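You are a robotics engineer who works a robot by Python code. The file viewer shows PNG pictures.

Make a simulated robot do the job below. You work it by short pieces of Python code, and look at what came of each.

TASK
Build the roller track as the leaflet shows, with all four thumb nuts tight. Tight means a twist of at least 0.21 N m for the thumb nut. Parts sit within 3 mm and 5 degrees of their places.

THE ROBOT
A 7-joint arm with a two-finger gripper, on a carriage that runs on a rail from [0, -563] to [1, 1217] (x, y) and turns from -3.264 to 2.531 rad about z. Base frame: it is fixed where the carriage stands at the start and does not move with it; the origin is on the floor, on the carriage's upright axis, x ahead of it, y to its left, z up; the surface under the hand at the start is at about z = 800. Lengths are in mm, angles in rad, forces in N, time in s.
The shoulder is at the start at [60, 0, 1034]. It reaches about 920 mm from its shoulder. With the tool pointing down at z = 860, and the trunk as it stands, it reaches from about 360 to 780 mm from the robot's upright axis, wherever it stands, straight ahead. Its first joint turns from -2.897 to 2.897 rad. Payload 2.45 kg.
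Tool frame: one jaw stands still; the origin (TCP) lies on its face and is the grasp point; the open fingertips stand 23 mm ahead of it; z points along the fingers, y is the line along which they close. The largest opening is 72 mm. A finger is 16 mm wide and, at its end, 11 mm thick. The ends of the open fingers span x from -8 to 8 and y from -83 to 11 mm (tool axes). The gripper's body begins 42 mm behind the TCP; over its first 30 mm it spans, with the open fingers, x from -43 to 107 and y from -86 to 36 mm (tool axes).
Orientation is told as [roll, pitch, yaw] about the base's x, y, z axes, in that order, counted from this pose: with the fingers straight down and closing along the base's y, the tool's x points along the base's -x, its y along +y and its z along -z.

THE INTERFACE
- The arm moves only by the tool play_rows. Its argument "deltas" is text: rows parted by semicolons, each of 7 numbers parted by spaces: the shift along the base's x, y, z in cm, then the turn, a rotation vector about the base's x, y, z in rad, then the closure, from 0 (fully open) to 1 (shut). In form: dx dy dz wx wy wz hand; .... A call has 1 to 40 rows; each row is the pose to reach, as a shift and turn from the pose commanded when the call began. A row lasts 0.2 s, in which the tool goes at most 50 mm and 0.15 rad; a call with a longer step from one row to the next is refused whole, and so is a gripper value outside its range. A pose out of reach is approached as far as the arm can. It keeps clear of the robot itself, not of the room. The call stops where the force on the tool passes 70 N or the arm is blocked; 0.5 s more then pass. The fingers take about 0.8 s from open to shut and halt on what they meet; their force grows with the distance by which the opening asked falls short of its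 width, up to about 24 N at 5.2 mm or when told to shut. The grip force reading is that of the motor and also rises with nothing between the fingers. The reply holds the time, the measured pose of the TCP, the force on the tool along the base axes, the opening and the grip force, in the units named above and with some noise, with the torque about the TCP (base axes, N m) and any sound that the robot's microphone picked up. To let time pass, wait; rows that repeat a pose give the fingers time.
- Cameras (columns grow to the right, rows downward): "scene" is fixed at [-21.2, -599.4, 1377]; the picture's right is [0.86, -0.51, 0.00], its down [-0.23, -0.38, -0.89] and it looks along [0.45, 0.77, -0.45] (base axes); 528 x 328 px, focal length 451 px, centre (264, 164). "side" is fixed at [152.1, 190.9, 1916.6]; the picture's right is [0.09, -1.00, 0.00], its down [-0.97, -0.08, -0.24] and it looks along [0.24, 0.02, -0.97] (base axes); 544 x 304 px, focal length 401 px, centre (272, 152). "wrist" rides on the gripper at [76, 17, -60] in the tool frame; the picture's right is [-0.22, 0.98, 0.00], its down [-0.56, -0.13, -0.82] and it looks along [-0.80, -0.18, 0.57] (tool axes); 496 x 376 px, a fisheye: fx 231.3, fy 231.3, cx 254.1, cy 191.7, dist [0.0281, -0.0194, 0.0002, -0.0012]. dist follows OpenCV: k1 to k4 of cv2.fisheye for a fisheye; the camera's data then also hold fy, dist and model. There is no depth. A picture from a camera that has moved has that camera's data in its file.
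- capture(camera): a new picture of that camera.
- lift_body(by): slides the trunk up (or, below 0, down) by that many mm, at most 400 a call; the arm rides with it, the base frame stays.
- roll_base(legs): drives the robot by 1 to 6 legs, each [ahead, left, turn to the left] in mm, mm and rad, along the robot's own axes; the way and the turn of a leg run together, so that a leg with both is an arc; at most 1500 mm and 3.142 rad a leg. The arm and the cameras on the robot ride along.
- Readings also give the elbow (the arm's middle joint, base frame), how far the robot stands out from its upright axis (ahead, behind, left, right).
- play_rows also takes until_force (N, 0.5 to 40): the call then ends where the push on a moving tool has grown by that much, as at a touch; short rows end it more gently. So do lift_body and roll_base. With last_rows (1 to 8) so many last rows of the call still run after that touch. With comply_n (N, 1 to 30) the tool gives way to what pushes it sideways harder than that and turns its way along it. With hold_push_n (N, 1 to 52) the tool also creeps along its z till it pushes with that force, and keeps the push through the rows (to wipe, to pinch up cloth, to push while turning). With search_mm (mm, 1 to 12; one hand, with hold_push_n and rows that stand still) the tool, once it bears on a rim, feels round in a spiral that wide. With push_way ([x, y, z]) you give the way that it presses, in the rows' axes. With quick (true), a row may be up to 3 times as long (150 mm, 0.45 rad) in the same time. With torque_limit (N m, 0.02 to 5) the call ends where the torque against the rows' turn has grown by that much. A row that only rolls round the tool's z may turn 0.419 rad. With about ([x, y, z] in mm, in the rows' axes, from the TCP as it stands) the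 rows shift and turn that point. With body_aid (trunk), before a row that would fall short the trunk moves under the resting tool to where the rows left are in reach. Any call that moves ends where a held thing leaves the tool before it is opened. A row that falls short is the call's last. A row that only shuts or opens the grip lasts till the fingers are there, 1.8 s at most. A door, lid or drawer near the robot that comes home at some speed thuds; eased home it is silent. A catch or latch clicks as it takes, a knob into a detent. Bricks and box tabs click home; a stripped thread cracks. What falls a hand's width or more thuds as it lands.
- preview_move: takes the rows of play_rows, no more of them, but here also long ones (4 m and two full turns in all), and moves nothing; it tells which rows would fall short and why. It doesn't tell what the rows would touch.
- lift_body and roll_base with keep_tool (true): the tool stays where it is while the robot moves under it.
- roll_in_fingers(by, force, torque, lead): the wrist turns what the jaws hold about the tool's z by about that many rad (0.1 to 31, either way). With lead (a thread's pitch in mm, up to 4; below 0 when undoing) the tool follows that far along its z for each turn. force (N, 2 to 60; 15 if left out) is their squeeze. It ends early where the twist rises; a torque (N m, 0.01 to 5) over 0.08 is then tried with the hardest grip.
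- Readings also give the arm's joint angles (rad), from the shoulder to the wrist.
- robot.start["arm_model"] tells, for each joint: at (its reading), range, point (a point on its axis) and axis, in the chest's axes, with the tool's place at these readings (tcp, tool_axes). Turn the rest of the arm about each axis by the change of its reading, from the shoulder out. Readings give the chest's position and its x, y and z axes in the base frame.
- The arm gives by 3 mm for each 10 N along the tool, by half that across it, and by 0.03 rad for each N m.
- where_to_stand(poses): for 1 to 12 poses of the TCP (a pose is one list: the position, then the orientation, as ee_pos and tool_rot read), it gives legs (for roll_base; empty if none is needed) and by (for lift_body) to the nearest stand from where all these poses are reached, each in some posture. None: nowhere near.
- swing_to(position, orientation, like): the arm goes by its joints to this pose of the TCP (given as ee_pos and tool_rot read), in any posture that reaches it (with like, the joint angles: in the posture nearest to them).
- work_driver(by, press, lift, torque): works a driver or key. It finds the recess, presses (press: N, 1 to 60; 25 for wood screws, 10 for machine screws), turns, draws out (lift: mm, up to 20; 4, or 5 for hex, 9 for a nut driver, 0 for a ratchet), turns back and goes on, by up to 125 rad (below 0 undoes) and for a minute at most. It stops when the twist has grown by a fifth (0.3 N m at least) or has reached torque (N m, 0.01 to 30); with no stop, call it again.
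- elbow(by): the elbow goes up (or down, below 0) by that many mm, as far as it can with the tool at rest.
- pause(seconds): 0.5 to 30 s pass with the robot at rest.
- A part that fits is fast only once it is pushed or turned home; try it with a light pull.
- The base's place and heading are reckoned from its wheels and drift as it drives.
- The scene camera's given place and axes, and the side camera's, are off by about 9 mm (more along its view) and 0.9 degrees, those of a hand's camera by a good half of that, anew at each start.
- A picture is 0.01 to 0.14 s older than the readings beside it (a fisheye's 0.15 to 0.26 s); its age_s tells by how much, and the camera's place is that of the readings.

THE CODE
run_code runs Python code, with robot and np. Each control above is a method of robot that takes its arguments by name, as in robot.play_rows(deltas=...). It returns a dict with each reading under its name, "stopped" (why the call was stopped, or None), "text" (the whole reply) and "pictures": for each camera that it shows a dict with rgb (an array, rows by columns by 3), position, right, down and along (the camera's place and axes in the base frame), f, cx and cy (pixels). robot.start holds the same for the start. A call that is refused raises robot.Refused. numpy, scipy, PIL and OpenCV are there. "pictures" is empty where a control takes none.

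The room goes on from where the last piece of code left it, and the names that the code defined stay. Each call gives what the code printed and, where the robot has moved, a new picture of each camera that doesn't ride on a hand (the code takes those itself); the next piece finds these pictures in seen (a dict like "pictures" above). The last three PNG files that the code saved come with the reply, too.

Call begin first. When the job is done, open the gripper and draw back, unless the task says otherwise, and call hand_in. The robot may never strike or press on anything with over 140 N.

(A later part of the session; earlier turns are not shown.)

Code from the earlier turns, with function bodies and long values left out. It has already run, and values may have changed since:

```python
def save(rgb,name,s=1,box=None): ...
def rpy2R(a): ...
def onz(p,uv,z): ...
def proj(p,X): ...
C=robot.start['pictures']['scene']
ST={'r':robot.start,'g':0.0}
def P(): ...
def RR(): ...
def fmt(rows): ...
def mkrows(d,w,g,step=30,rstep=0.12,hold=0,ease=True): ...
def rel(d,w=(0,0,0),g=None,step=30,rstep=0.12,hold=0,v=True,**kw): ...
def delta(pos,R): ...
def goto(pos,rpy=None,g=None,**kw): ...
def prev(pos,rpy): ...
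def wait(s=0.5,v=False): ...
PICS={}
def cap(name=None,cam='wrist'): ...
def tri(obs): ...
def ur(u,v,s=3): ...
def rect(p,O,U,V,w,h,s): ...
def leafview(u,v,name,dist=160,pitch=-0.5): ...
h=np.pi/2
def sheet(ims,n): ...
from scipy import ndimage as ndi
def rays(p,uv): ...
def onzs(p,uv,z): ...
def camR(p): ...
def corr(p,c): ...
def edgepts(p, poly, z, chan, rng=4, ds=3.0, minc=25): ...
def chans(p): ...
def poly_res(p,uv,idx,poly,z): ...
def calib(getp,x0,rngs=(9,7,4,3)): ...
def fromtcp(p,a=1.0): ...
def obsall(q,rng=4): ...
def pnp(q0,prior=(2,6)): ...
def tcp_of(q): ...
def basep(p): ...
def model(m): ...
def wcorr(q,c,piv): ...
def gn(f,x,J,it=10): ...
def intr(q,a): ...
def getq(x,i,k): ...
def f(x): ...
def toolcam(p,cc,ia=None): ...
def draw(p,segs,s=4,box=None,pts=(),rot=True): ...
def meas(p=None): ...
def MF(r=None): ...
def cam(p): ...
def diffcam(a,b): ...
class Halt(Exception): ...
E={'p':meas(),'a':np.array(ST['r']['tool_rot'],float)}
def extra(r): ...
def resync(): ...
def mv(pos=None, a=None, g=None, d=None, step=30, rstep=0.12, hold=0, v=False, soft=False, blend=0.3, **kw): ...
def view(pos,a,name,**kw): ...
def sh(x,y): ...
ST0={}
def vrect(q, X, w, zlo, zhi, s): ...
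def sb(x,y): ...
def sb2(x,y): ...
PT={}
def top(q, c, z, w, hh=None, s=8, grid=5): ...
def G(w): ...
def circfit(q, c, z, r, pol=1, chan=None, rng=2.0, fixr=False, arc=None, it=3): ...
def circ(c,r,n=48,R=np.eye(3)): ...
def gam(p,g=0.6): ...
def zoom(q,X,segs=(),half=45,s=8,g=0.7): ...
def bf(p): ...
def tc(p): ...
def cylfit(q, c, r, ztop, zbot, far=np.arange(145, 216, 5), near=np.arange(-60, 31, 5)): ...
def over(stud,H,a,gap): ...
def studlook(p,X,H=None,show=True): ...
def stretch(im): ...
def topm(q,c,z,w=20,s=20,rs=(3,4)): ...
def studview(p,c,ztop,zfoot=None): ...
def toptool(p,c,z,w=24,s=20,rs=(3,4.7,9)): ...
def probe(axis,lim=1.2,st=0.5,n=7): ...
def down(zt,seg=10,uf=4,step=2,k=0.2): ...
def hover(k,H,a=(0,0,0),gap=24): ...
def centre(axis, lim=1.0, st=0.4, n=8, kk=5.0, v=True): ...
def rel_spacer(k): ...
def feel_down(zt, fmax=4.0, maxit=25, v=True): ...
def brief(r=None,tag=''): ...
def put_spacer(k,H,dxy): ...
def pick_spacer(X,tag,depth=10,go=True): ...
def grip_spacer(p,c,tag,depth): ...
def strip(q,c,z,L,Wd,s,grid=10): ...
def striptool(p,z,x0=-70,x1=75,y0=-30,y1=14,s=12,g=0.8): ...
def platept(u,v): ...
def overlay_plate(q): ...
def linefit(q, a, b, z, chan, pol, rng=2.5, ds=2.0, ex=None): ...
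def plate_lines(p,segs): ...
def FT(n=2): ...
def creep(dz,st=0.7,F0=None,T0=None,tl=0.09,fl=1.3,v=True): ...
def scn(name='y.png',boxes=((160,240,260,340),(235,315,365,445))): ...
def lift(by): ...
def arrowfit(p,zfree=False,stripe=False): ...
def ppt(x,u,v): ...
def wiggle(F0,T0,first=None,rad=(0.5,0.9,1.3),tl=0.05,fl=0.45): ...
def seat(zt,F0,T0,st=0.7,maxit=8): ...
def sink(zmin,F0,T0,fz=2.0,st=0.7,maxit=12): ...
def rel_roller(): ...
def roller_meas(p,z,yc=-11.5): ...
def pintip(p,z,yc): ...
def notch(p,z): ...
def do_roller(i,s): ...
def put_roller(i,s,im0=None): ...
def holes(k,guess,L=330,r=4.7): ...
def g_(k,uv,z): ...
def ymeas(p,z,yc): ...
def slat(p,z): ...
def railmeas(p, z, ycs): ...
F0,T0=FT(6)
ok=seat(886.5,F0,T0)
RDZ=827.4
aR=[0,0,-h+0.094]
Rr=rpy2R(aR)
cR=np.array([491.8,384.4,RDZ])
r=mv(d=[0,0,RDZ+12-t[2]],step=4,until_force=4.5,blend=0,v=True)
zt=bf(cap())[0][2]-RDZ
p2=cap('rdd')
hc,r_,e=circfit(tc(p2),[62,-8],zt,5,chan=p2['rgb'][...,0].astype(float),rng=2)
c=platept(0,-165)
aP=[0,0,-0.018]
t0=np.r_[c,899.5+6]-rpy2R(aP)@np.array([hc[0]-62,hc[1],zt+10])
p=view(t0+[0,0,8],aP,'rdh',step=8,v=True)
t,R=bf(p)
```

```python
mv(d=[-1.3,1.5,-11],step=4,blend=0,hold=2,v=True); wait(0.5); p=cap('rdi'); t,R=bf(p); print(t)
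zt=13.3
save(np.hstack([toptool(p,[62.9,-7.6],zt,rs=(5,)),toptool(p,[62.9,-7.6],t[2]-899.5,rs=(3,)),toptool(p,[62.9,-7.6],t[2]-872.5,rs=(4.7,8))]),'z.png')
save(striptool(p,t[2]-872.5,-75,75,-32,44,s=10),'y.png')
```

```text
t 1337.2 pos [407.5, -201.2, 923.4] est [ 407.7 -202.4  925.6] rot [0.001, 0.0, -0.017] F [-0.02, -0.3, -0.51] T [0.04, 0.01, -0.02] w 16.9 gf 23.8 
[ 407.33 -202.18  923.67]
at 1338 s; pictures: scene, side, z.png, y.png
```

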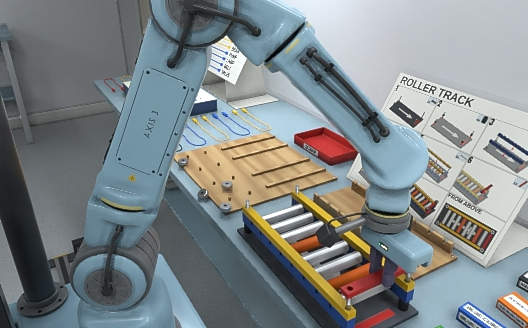

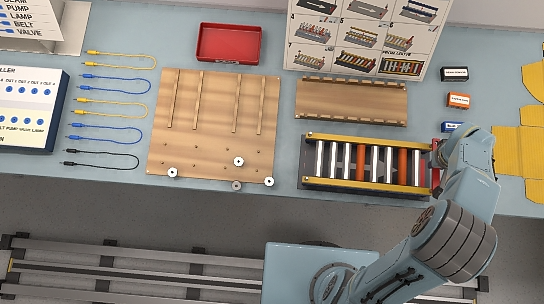

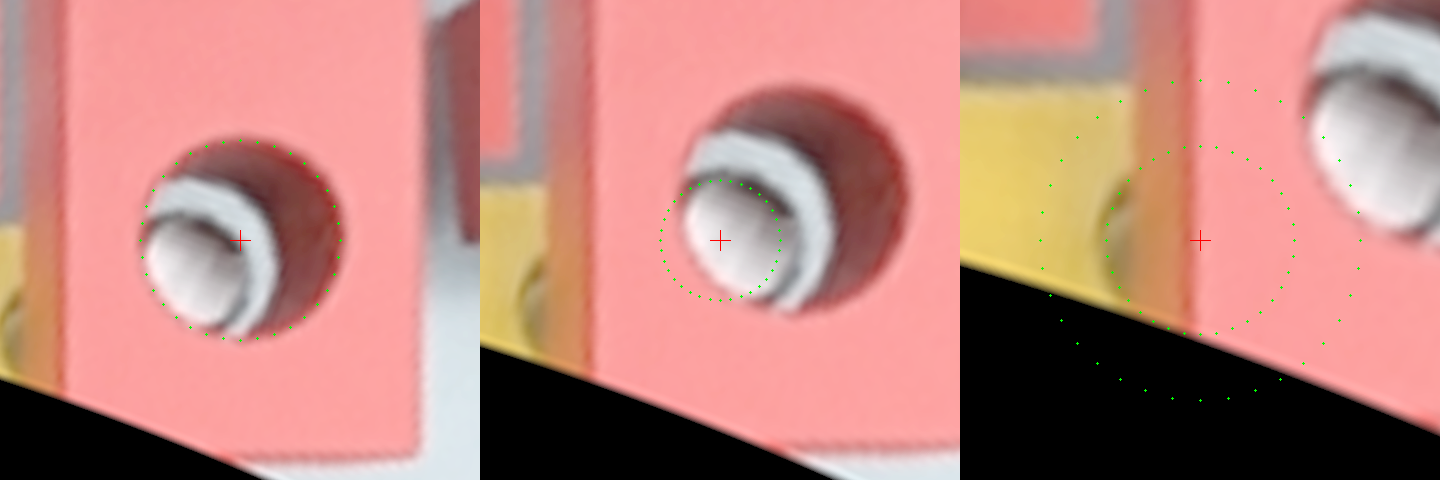

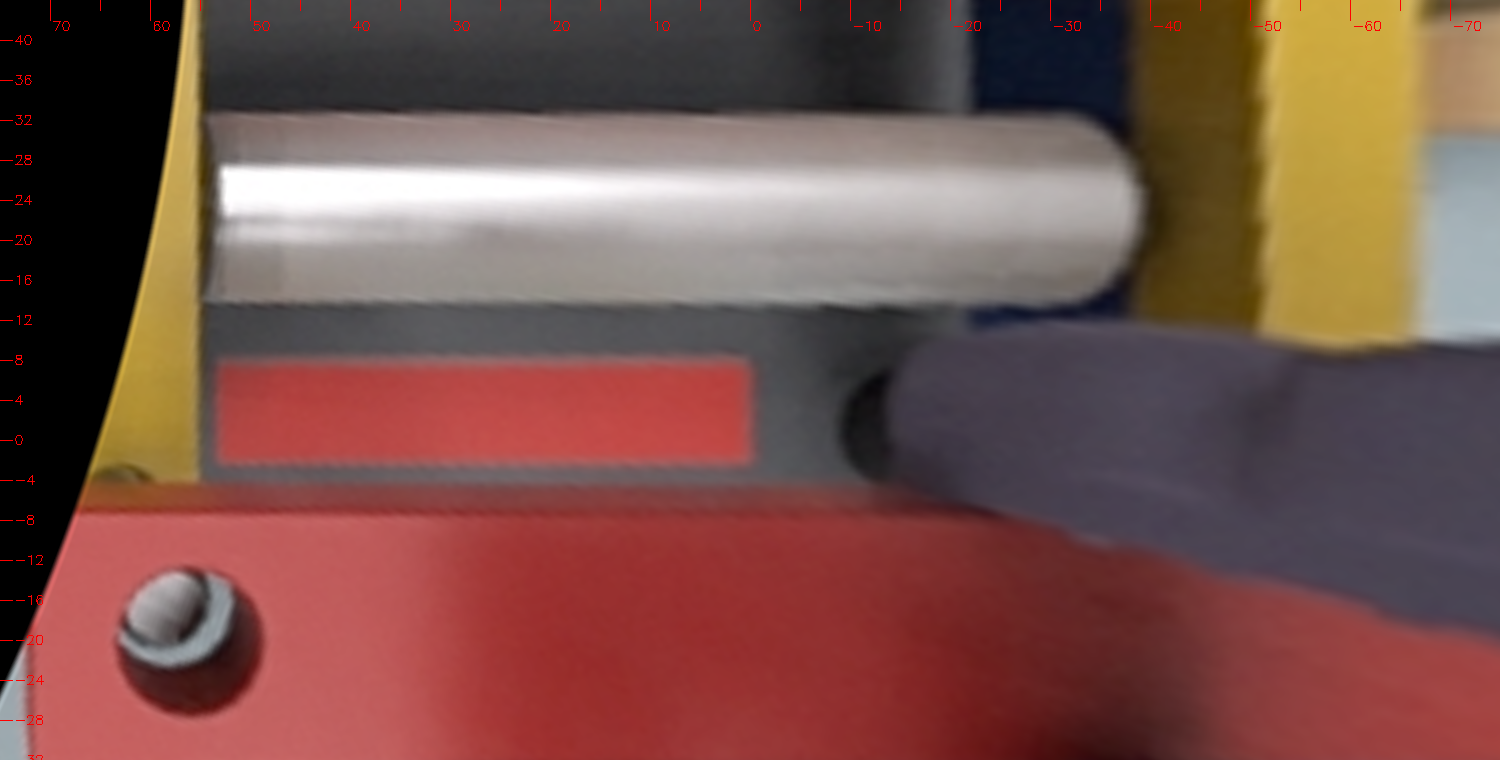

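```python
mv(d=[-0.2,-0.1,0],blend=0); F0,T0=FT(5); print(F0,T0)
res=creep(-16,F0=F0,T0=T0,tl=0.08); print(res,E['p'],P())
if res[0]:
    res=creep(-16,st=0.6,F0=F0,T0=T0,tl=0.1,fl=1.8); print(res,E['p'],P())
scn(boxes=((248,328,310,390),(235,315,365,445)))
```

```text
[-0.03 -0.04 -0.34] [-0.01  0.01 -0.  ]
   z 909.5 [ 0.06 -1.54 -0.03] [-0.01  0.01  0.07]
(False, array([ 0.06, -1.54, -0.03]), array([-0.01,  0.01,  0.07])) [ 407.48 -202.51  909.46] [ 408.5 -202.4  908.2]
at 1363 s; pictures: scene, side, y.png
```

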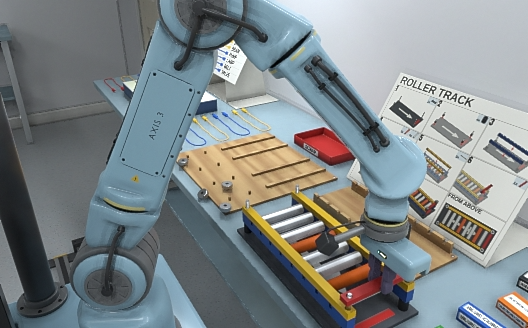

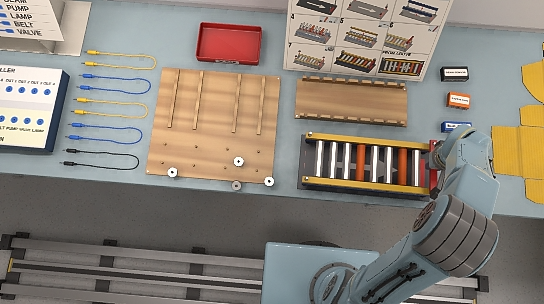

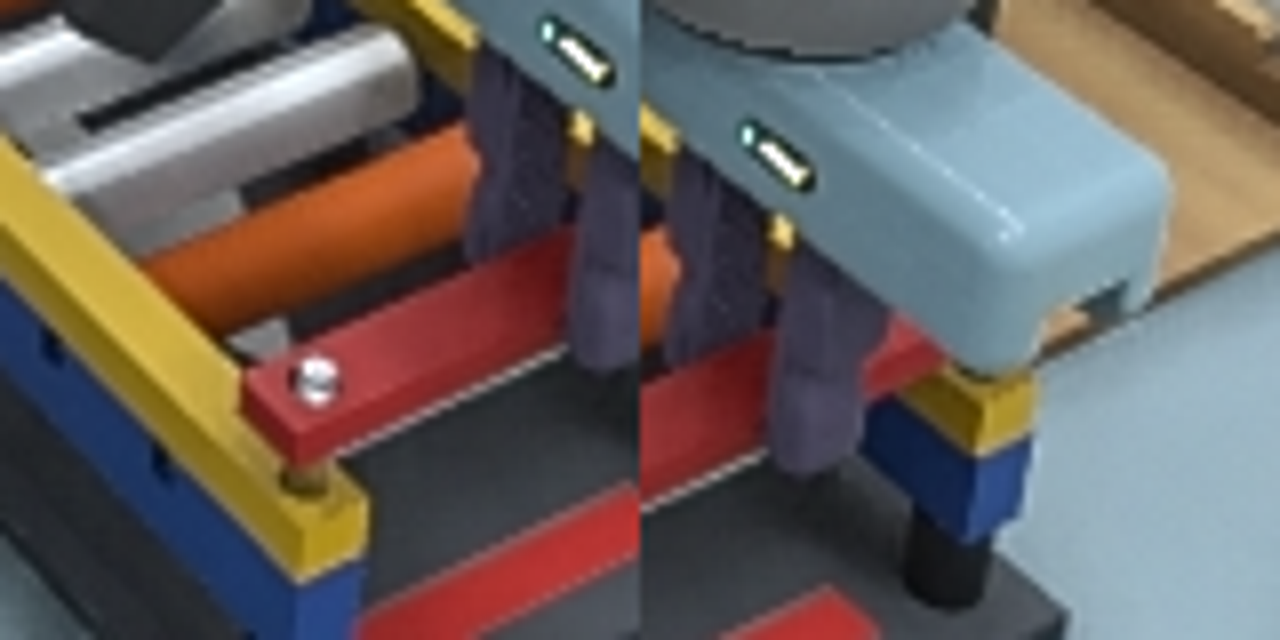

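```python
mv(d=[0,-0.6,0],blend=0,hold=1)
ok=seat(900,F0,T0); print(ok,E['p'],P())
if ok:
    res=creep(-7,st=0.5,F0=F0,T0=T0,fl=2.0,tl=0.15); print(res,E['p'],P())
scn(boxes=((248,328,310,390),(235,315,365,445)))
```

```text
z 904.6 [ 0.27 -0.22  2.28] [-0.01 -0.16  0.  ]
   wig [ 0.4 -0.3  0. ] [ 0.14  0.03 -0.21] [ 0.01 -0.01  0.  ]
True [ 407.86 -203.43  899.66] [ 407.2 -203.6  898.9]
   z 895.2 [ 0.44 -0.01  2.33] [-0.01  0.14 -0.01]
(False, array([ 0.44, -0.01,  2.33]), array([-0.01,  0.14, -0.01])) [ 407.86 -203.43  895.16] [ 407.1 -204.1  893.7]
at 1389 s; pictures: scene, side, y.png
```

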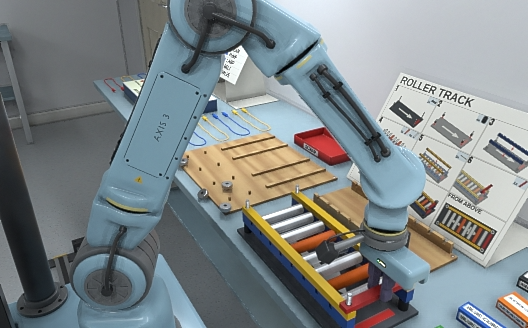

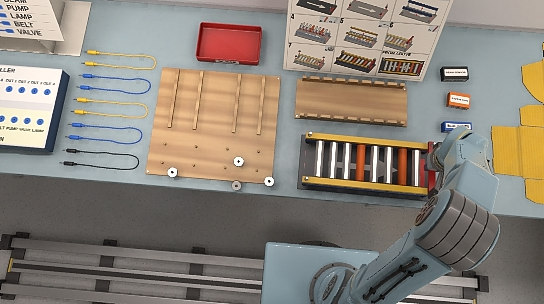

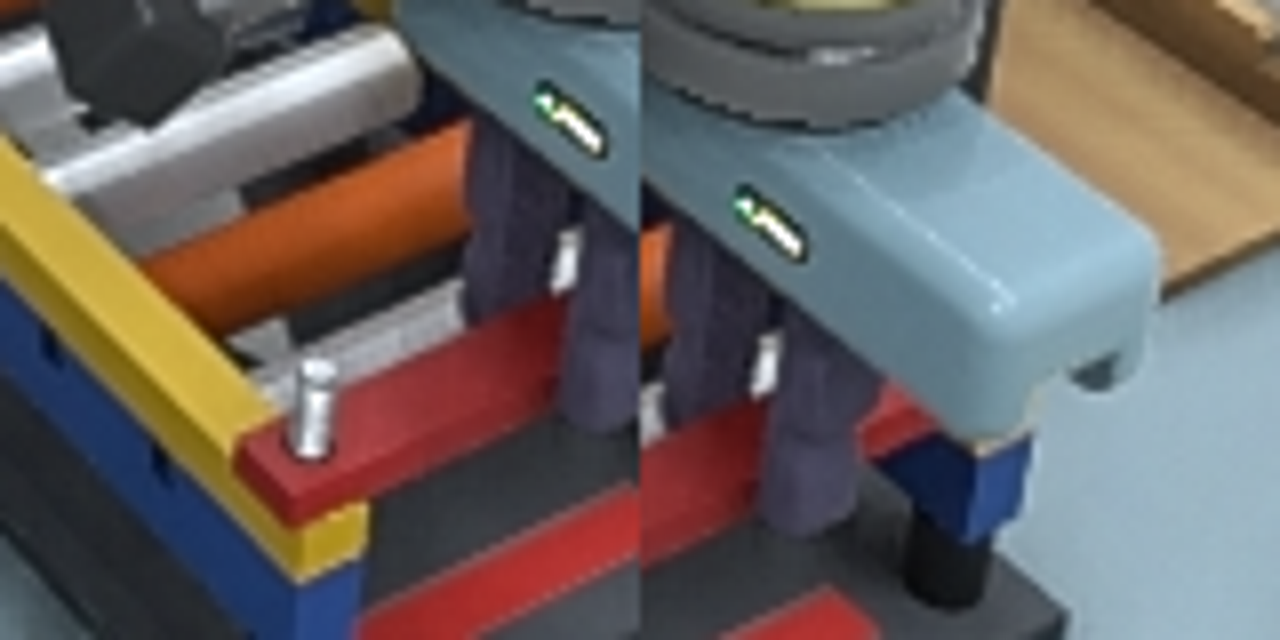

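```python
mv(d=[0,0,-0.5],blend=0,hold=3); F,T=FT(2); print(F-F0,T-T0)
mv(d=[0,0,0.6],blend=0); mv(g=G(26),hold=3,blend=0,v=True); mv(d=[0,2.5,0],hold=1,blend=0,v=True); mv(d=[0,0,20],step=6); mv(pos=[None,None,950])
p=view([400,-230,935],[0,0.0,h],'as3',g=0,v=True)
save(np.rot90(p['rgb'][:280],2),'y.png',3.5)
mv([400,-100,975],[0,0,0]); mv([400,250,975])
p=view([385,335,875],[0,0,0],'nu0'); p2=view([325,350,880],[0,0,h],'nu1',v=True)
save(np.vstack([np.rot90(x['rgb'][:240],2) for x in (p,p2)]),'z.png',3)
```

```text
[ 0.26 -0.29  2.1 ] [-0.03  0.11  0.  ]
 t 1392.5 pos [409.1, -202.1, 893.3] est [ 407.9 -203.4  895.3] rot [0.0, -0.001, -0.017] F [0.21, -0.11, 0.08] T [0.0, 0.01, 0.01] w 25.9 gf 0.0 
 t 1393.0 pos [409.2, -199.7, 894.6] est [ 407.9 -200.9  895.3] rot [0.0, -0.001, -0.017] F [-0.3, 0.4, -0.5] T [0.03, 0.0, 0.04] w 25.9 gf 0.0 
 t 1398.8 pos [400.9, -230.0, 934.2] est [ 400.3 -230.   934.8] rot [0.001, -0.003, 1.568] F [-0.4, 0.2, 0.2] T [-0.02, 0.0, 0.01] w 72.2 gf 0.1 
 t 1411.3 pos [325.1, 349.1, 879.5] est [325.  349.7 879.8] rot [0.001, -0.001, 1.572] F [0.6, -0.1, -0.1] T [0.0, 0.0, 0.0] w 72.2 gf 0.0
at 1412 s; pictures: scene, side, y.png, z.png
```

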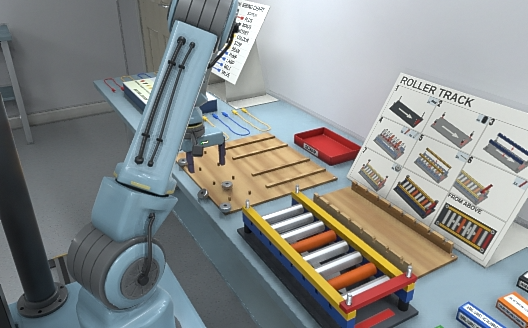

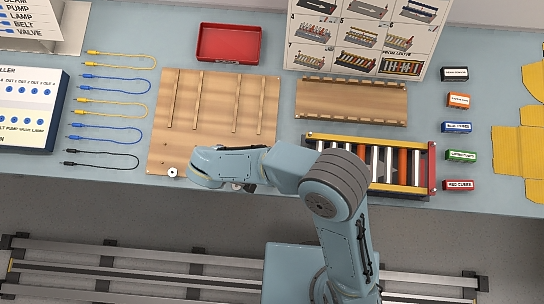

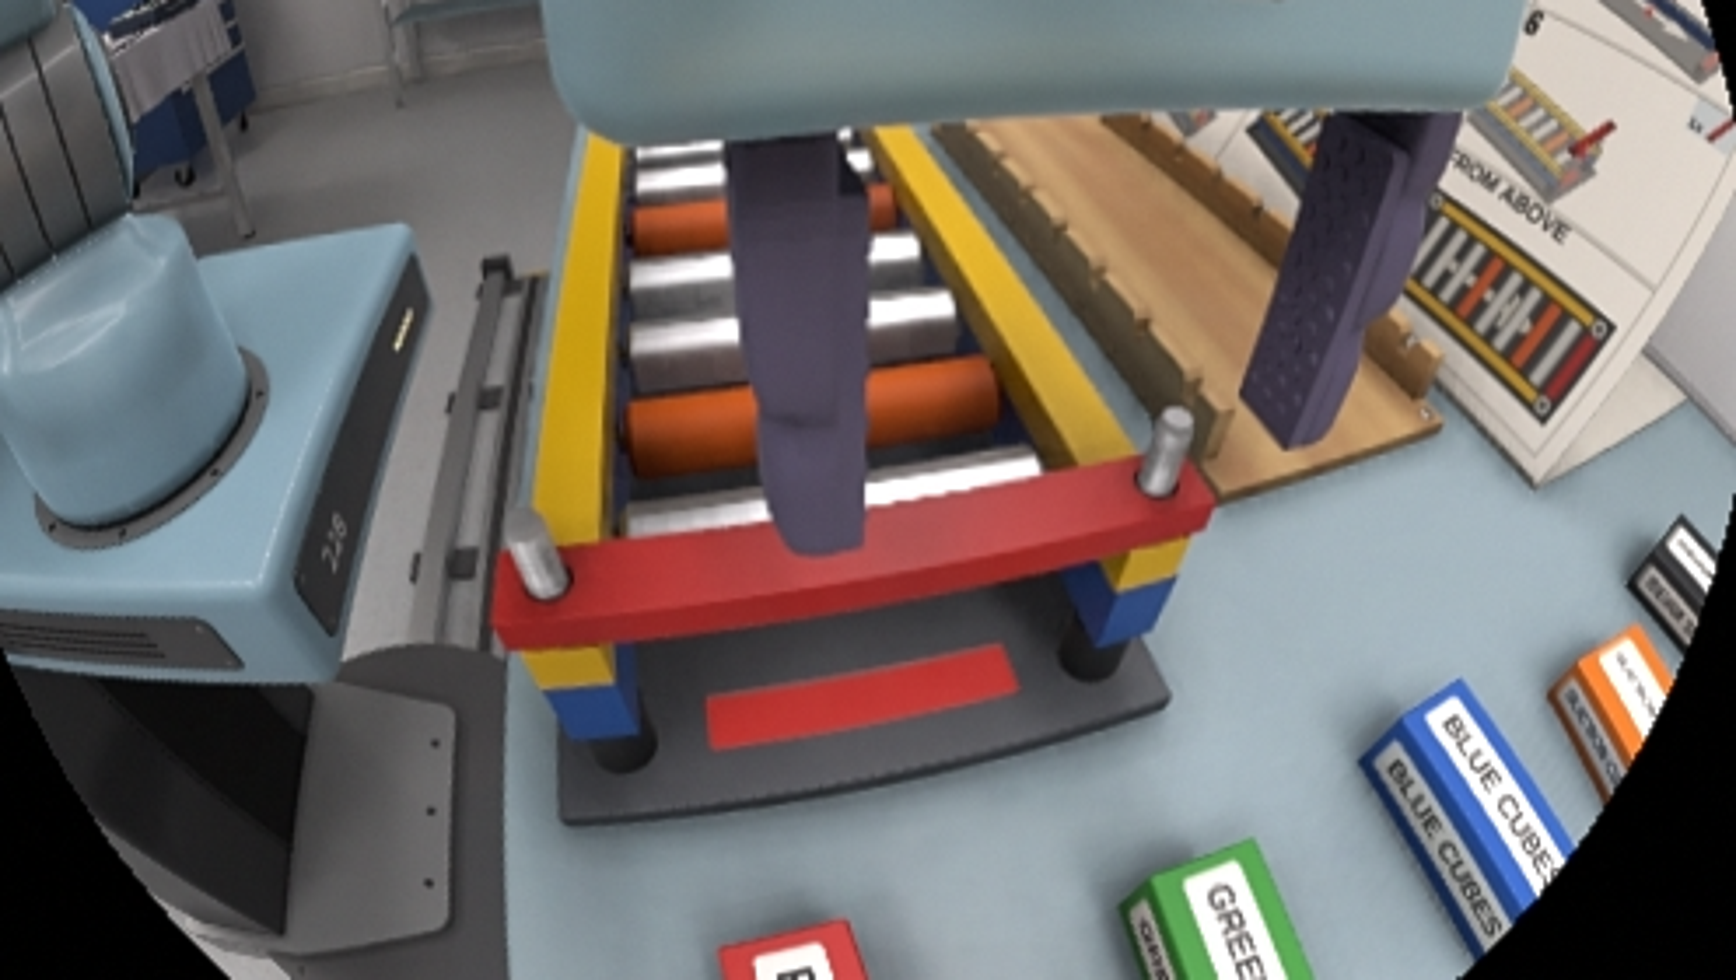

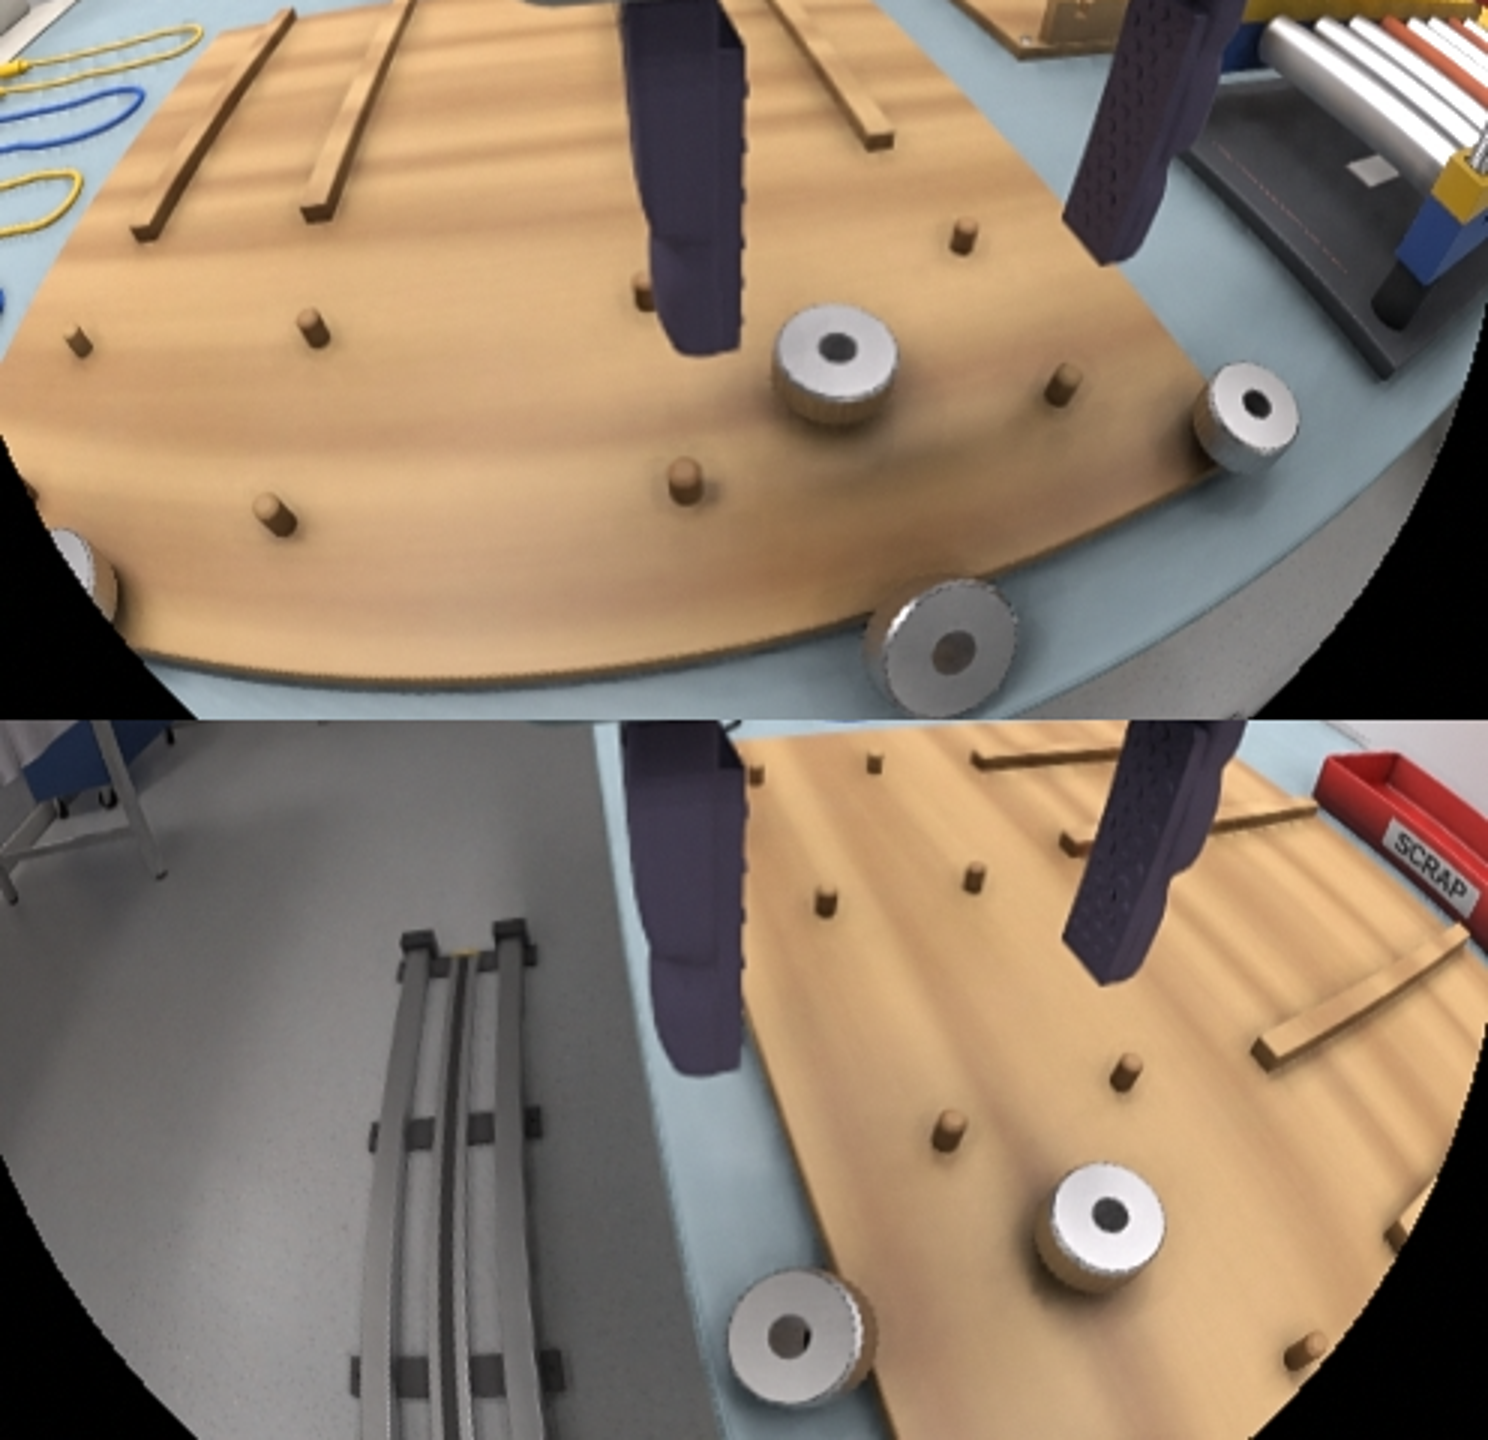

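```python
def s3(x,y): return (495.5-x/3,239.5-(y%720)/3)
for k,u0,u1 in [('n2',(837,348),(1110,1216)),('n3',(954,653),(789,1337))]:
    print(k,*tri([(cam(PICS['nu0']),s3(*u0)),(cam(PICS['nu1']),s3(*u1))]+[(cam(PICS[n]),u) for n,u in F_[k]] if 'F_' in globals() else [(cam(PICS['nu0']),s3(*u0)),(cam(PICS['nu1']),s3(*u1))]))
ims=[]
for k in ('nu0','nu1'):
    q=cam(PICS[k]); X=onz(q,s3(*((837,348) if k=='nu0' else (1110,1216))),824.5)
    c,r,e=circfit(q,X,824.5,4.2,pol=1); print(c,r,e); c2,r2,e2=circfit(q,c,824.5,13.2,pol=-1); print(c2,r2,e2)
    ims.append(zoom(q,c-[0,0,5],[(circ(c,r),(0,255,0)),(circ(c2,r2),(0,255,0)),(circ(c2-[0,0,1],14),(255,0,0)),(circ(c2-[0,0,14],14),(255,0,0))],36,10,1.0))
ims2=[zoom(cam(PICS[k]),PT['n3'],[],36,10,0.8) for k in ('nu0','nu1')]
save(np.vstack([np.hstack(ims),np.hstack(ims2)]),'z.png')
```

```text
n2 [395.38 308.67 821.34] [0.05 0.05]
n3 [324.79 308.53 814.78] [0.1 0.1]
[393.14 309.62 824.5 ] 4.233705231822704 0.05462172645929986
[392.83 309.72 824.5 ] 12.752164050970606 0.09766803803156954
[393.33 307.9  824.5 ] 4.2505652284881315 0.039980755433850934
[393.28 307.85 824.5 ] 12.784357913383758 0.0797077503209005
at 1412 s; pictures: z.png
```

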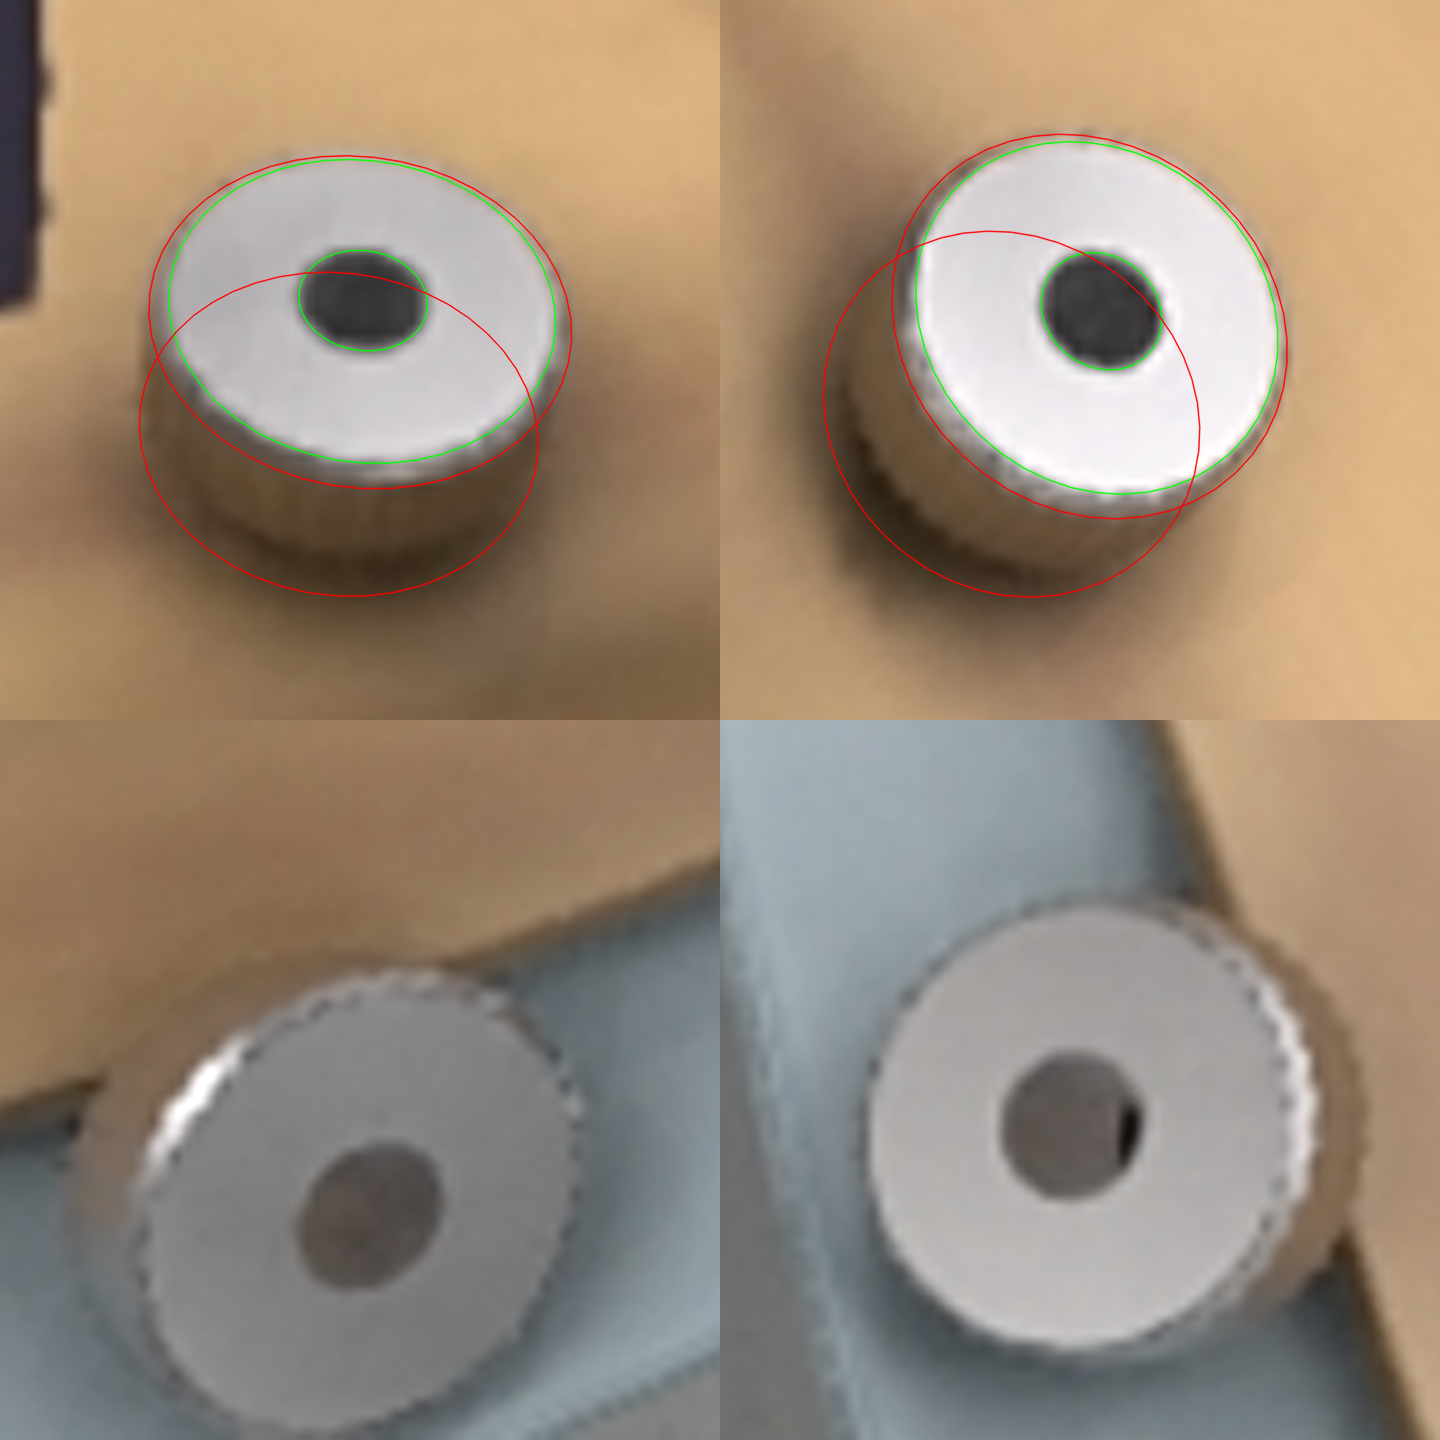

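```python
NZ=823.3
def nut_hover(X,tag,yaw=0.0):
    a=[0,0,yaw]; R=rpy2R(a); t0=np.array(X,float)-R@np.array([0,-16,35])
    mv(pos=[None,None,max(E['p'][2],900)]); mv([t0[0],t0[1],E['p'][2]],a,g=G(38))
    p=view(t0,a,tag+'a'); return nut_meas(p,X)
def nut_meas(p,X):
    q=cam(p)
    im=rect(q,[X[0]+7,X[1]+7,X[2]],[0,-1,0],[-1,0,0],14,14,4).astype(float).mean(2)
    k=np.hypot(*np.mgrid[-16:17,-16:17])<=15; sm=ndi.convolve(im,k/k.sum(),mode='nearest'); i,j=np.unravel_index(np.argmin(sm),sm.shape)
    X1=np.array([X[0]+7-i/4,X[1]+7-j/4,X[2]])
    c,r,e=circfit(q,X1,X[2],4.25,rng=1.2); c2,r2,e2=circfit(q,c,X[2],12.8,pol=-1,rng=0.8); print(c,r,e,c2,r2,e2)
    save(zoom(q,c-[0,0,5],[(circ(c,r),(0,255,0)),(circ(c2,r2),(0,255,0)),(circ(c-[0,0,10],14),(255,0,0))],55,7,1.0),'pk.png')
    return p,c,r
p,c,r=nut_hover([394,309.3,NZ],'n2'); print(bf(p)[0])
```

```text
[393.66 308.93 823.3 ] 4.329950043668672 0.061993617974872794 [393.47 309.09 823.3 ] 12.767935508364813 0.14292386847485972
[394.86 325.63 857.53]
at 1417 s; pictures: scene, side, pk.png
```

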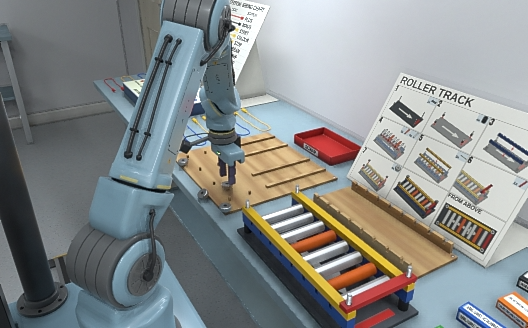

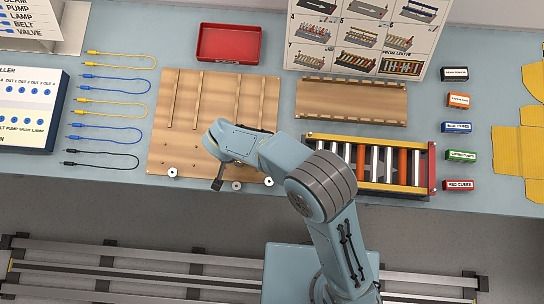

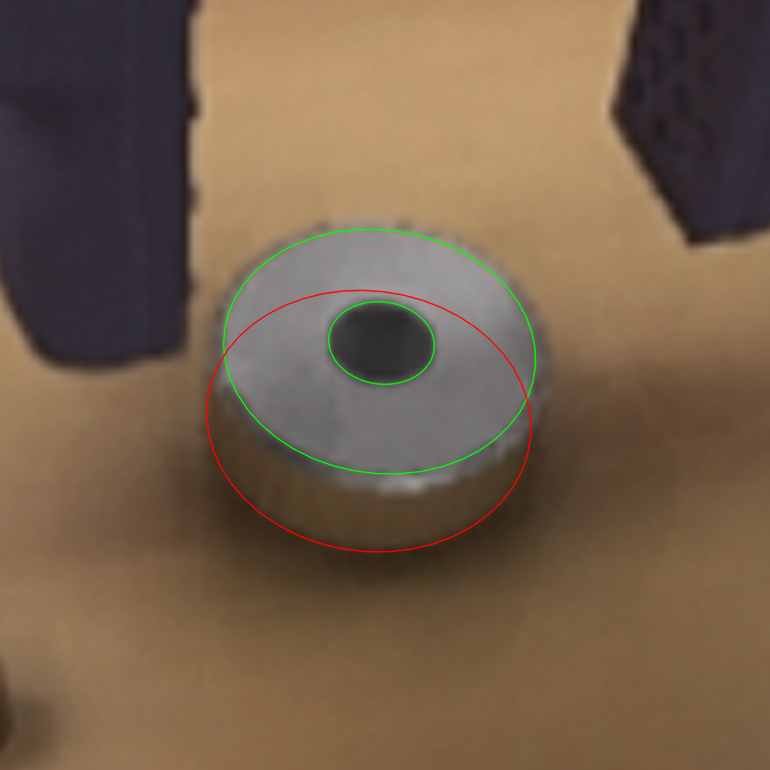

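```python
def nut_grip(p,c,tag,depth=10,gap=1.3):
    t,R=bf(p); tt=c-R@np.array([0,-14-gap,23-depth]); d=tt-t
    mv(d=[d[0],d[1],0],hold=1,blend=0); r=mv(d=[0,0,d[2]],step=4,until_force=4.5,blend=0)
    assert not r['stopped']
    mv(g=1,hold=5,blend=0,v=True); p=cap(tag+'b'); zt=0.5*(bf(p)[0][2]-c[2]+23-depth)
    mv(d=[0,0,8],step=3,blend=0); mv(d=[0,0,40],step=12); wait(0.5,True)
    return nut_inhand(zt,tag)
def nut_inhand(zt,tag):
    p=cap(tag+'c'); q=tc(p)
    ci,r,e=circfit(q,[0,-12.8],zt,4.3,rng=2); c2,r2,e2=circfit(q,ci,zt,12.8,pol=-1,rng=0.8,arc=np.r_[np.arange(-80,41,5),np.arange(150,230,5)]); print('in hand',ci,r,e,c2,r2,e2)
    save(zoom(q,ci+[0,0,5],[(circ(ci,r),(0,255,0)),(circ(c2,r2),(0,255,0)),(circ(ci+[0,0,10],14),(255,0,0)),(circ(ci+[0,0,14],8),(255,255,0))],55,7,1.0),'pk.png')
    return ci
ci=nut_grip(p,c,'n2')
sc=robot.capture(camera='scene')['pictures']['scene']; u=proj(C,P()).astype(int); save(sc['rgb'][u[1]-25:u[1]+30,u[0]-30:u[0]+30],'y.png',12)
```

```text
t 1421.1 pos [394.6, 323.3, 836.5] est [393.2 324.3 836.9] rot [0.001, 0.005, 0.002] F [0.06, 0.1, 0.17] T [0.01, -0.02, 0.05] w 26.8 gf 24.5 
 t 1424.0 pos [392.3, 324.2, 886.3] est [393.  324.4 885.4] rot [0.001, 0.005, 0.002] F [0.27, 0.04, -0.48] T [-0.05, 0.02, -0.01] w 26.8 gf 23.7 
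in hand [ -1.88 -13.17  12.67] 4.380485442911214 0.049256089612756515 [ -0.75 -13.72  12.67] 12.384092665060386 0.4952037787151129
at 1424 s; pictures: scene, side, pk.png, y.png
```

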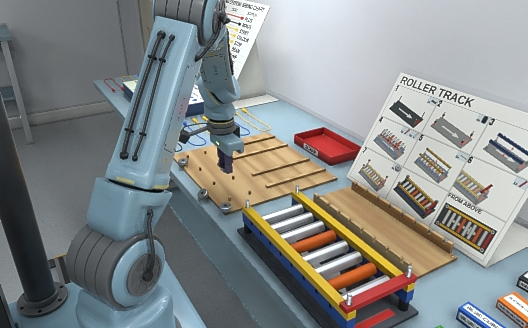

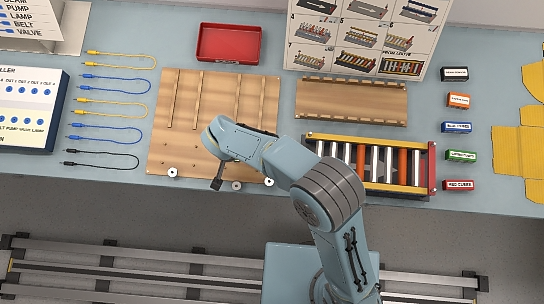

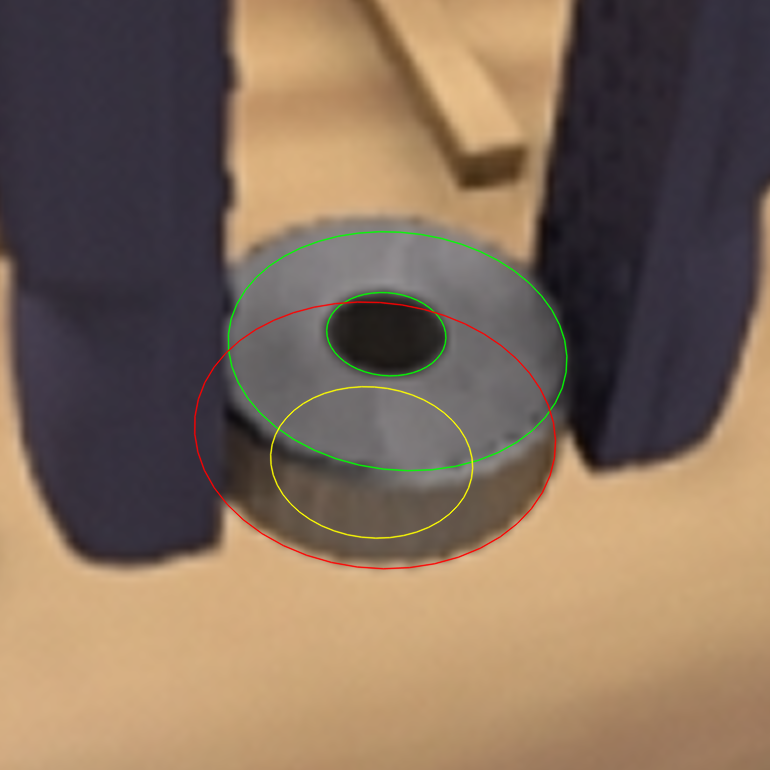

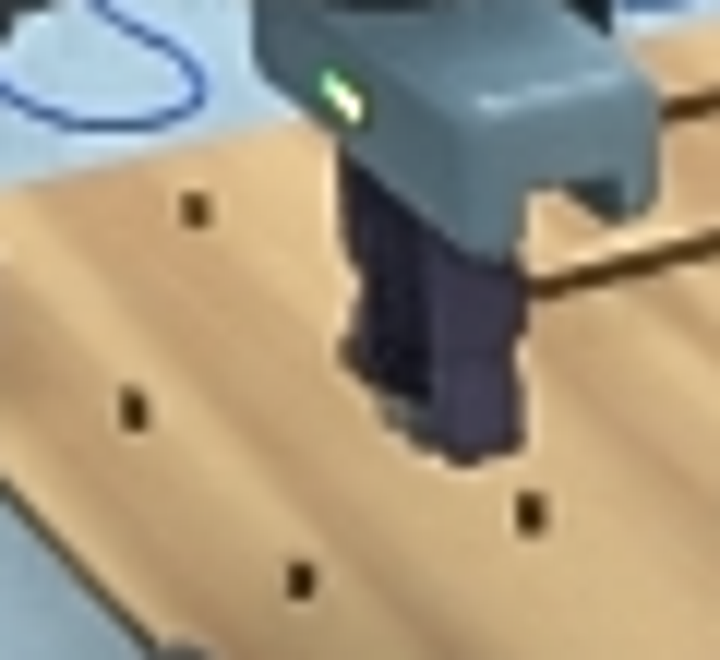

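```python
def nut_over(k,ci,yaw,gap=24):
    H=ci+[0,0,14]; a=[0,0,yaw]; t=over(ST0[k],H,a,gap)
    mv(pos=[None,None,max(E['p'][2],965)]); mv([t[0],t[1],965],a); mv([t[0],t[1],t[2]+8],a); p=view(t,a,'nov',step=4,v=True); print(ST['r']['joint angles'])
    t,R=bf(p); hb=t+R@H; print('held',hb); q=cam(p); zb=ST0[k][2]-16.3
    save(np.hstack([topm(q,hb,ST0[k][2],rs=(3,)),topm(q,hb,zb,rs=(4,4.7))]),'hv.png'); return hb
ST0['FL'][:2]=[474.6,118.6]; ST0['NL'][:2]=[350,120.5]; ST0['FR'][:2]=[469.3,-211.6]; ST0['NR'][:2]=[345,-209.6]
ci=np.array([-1.5,-13.1,12.5]); hb=nut_over('FL',ci,h)
```

```text
t 1430.0 pos [460.2, 117.2, 938.3] est [461.1 117.1 939.1] rot [0.0, -0.003, 1.577] F [-0.8, -0.6, -0.7] T [-0.01, 0.04, 0.01] w 26.8 gf 23.4 
[0.272, 0.356, 0.688, 2.023, -0.562, 1.005, -1.264]
held [473.16 120.13 912.15]
at 1431 s; pictures: scene, side, hv.png
```

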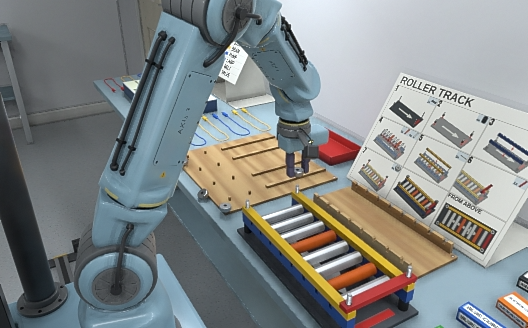

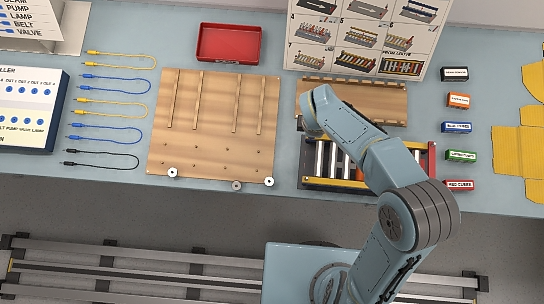

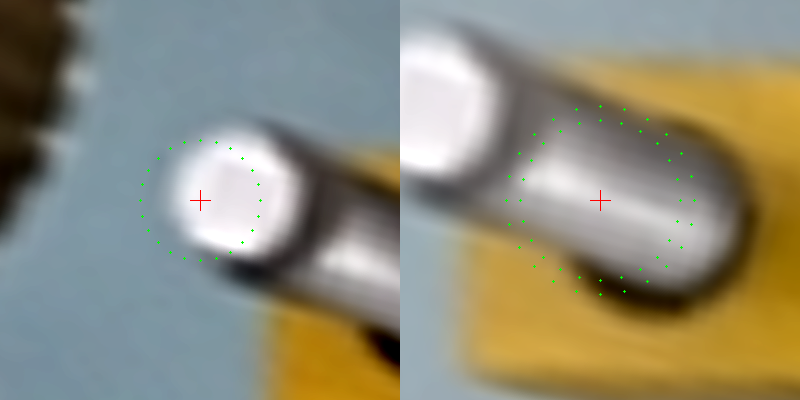

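```python
mv(d=[0.3,-1.9,-18],step=5,blend=0,hold=2); F0,T0=FT(4); print(F0,T0,P())
res=creep(-14,st=0.5,F0=F0,T0=T0,tl=0.1,fl=2.0); print(res,E['p'],P(),meas())
p=cap('nt'); save(zoom(tc(p),[0,-13,25],[],55,7,1.0),'z.png')
```

```text
[-0.03 -0.02 -0.46] [-0.01  0.03  0.03] [460.9 116.7 919.9]
   z 913.6 [ 1.06  2.42 -0.04] [ 0.07 -0.05  0.  ]
(False, array([ 1.06,  2.42, -0.04]), array([ 0.07, -0.05,  0.  ])) [461.41 115.23 913.56] [461.4 116.1 914.7] [461.04 115.93 914.47]
at 1449 s; pictures: scene, side, z.png
```

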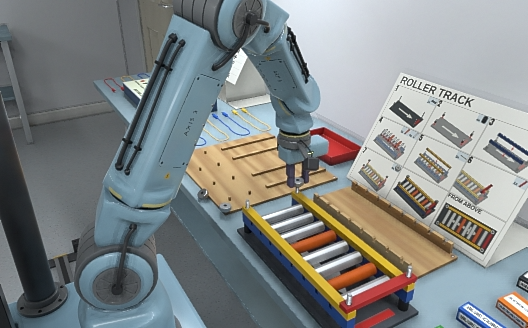

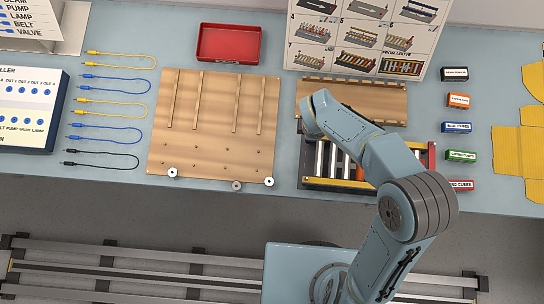

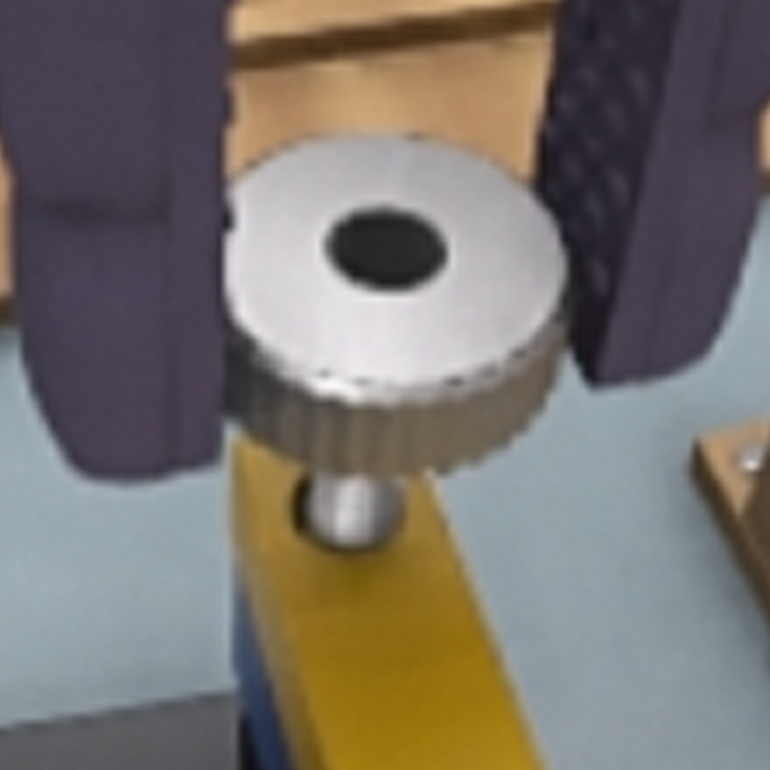

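```python
def nut_sink(zmin,F0,fz=3.0,st=0.5):
    for it in range(45):
        mv(d=[0,0,0],hold=4,blend=0) if it==0 else None
        F=MF()-F0; lat=np.hypot(F[0],F[1])
        if lat>0.7 or F[2]>0.8: print('   z %.1f'%E['p'][2],np.round(E['p'][:2],1),F)
        if lat>0.9:
            mv(d=[np.clip(F[0]*0.2,-.5,.5),np.clip(F[1]*0.2,-.5,.5),0],hold=4,blend=0); continue
        if F[2]>fz: return True
        if E['p'][2]<zmin: return False
        mv(d=[0,0,-st],hold=4,blend=0)
print(nut_sink(903,F0),E['p'],meas(),ST['r']['torque'])
p=cap('nt'); save(zoom(tc(p),[0,-13,25],[],55,7,1.0),'z.png')
```

```text
z 913.6 [461.4 115.2] [ 1.35  2.73 -0.05]
   z 903.1 [461.7 115.7] [0.41 0.96 0.19]
   z 903.1 [461.8 115.9] [-1.03 -0.6  -1.26]
   z 902.6 [461.6 115.8] [-0.25 -0.04  0.95]
False [461.56 115.8  902.56] [461.49 117.17 902.94] [0.01, -0.01, 0.01]
at 1477 s; pictures: scene, side, z.png
```

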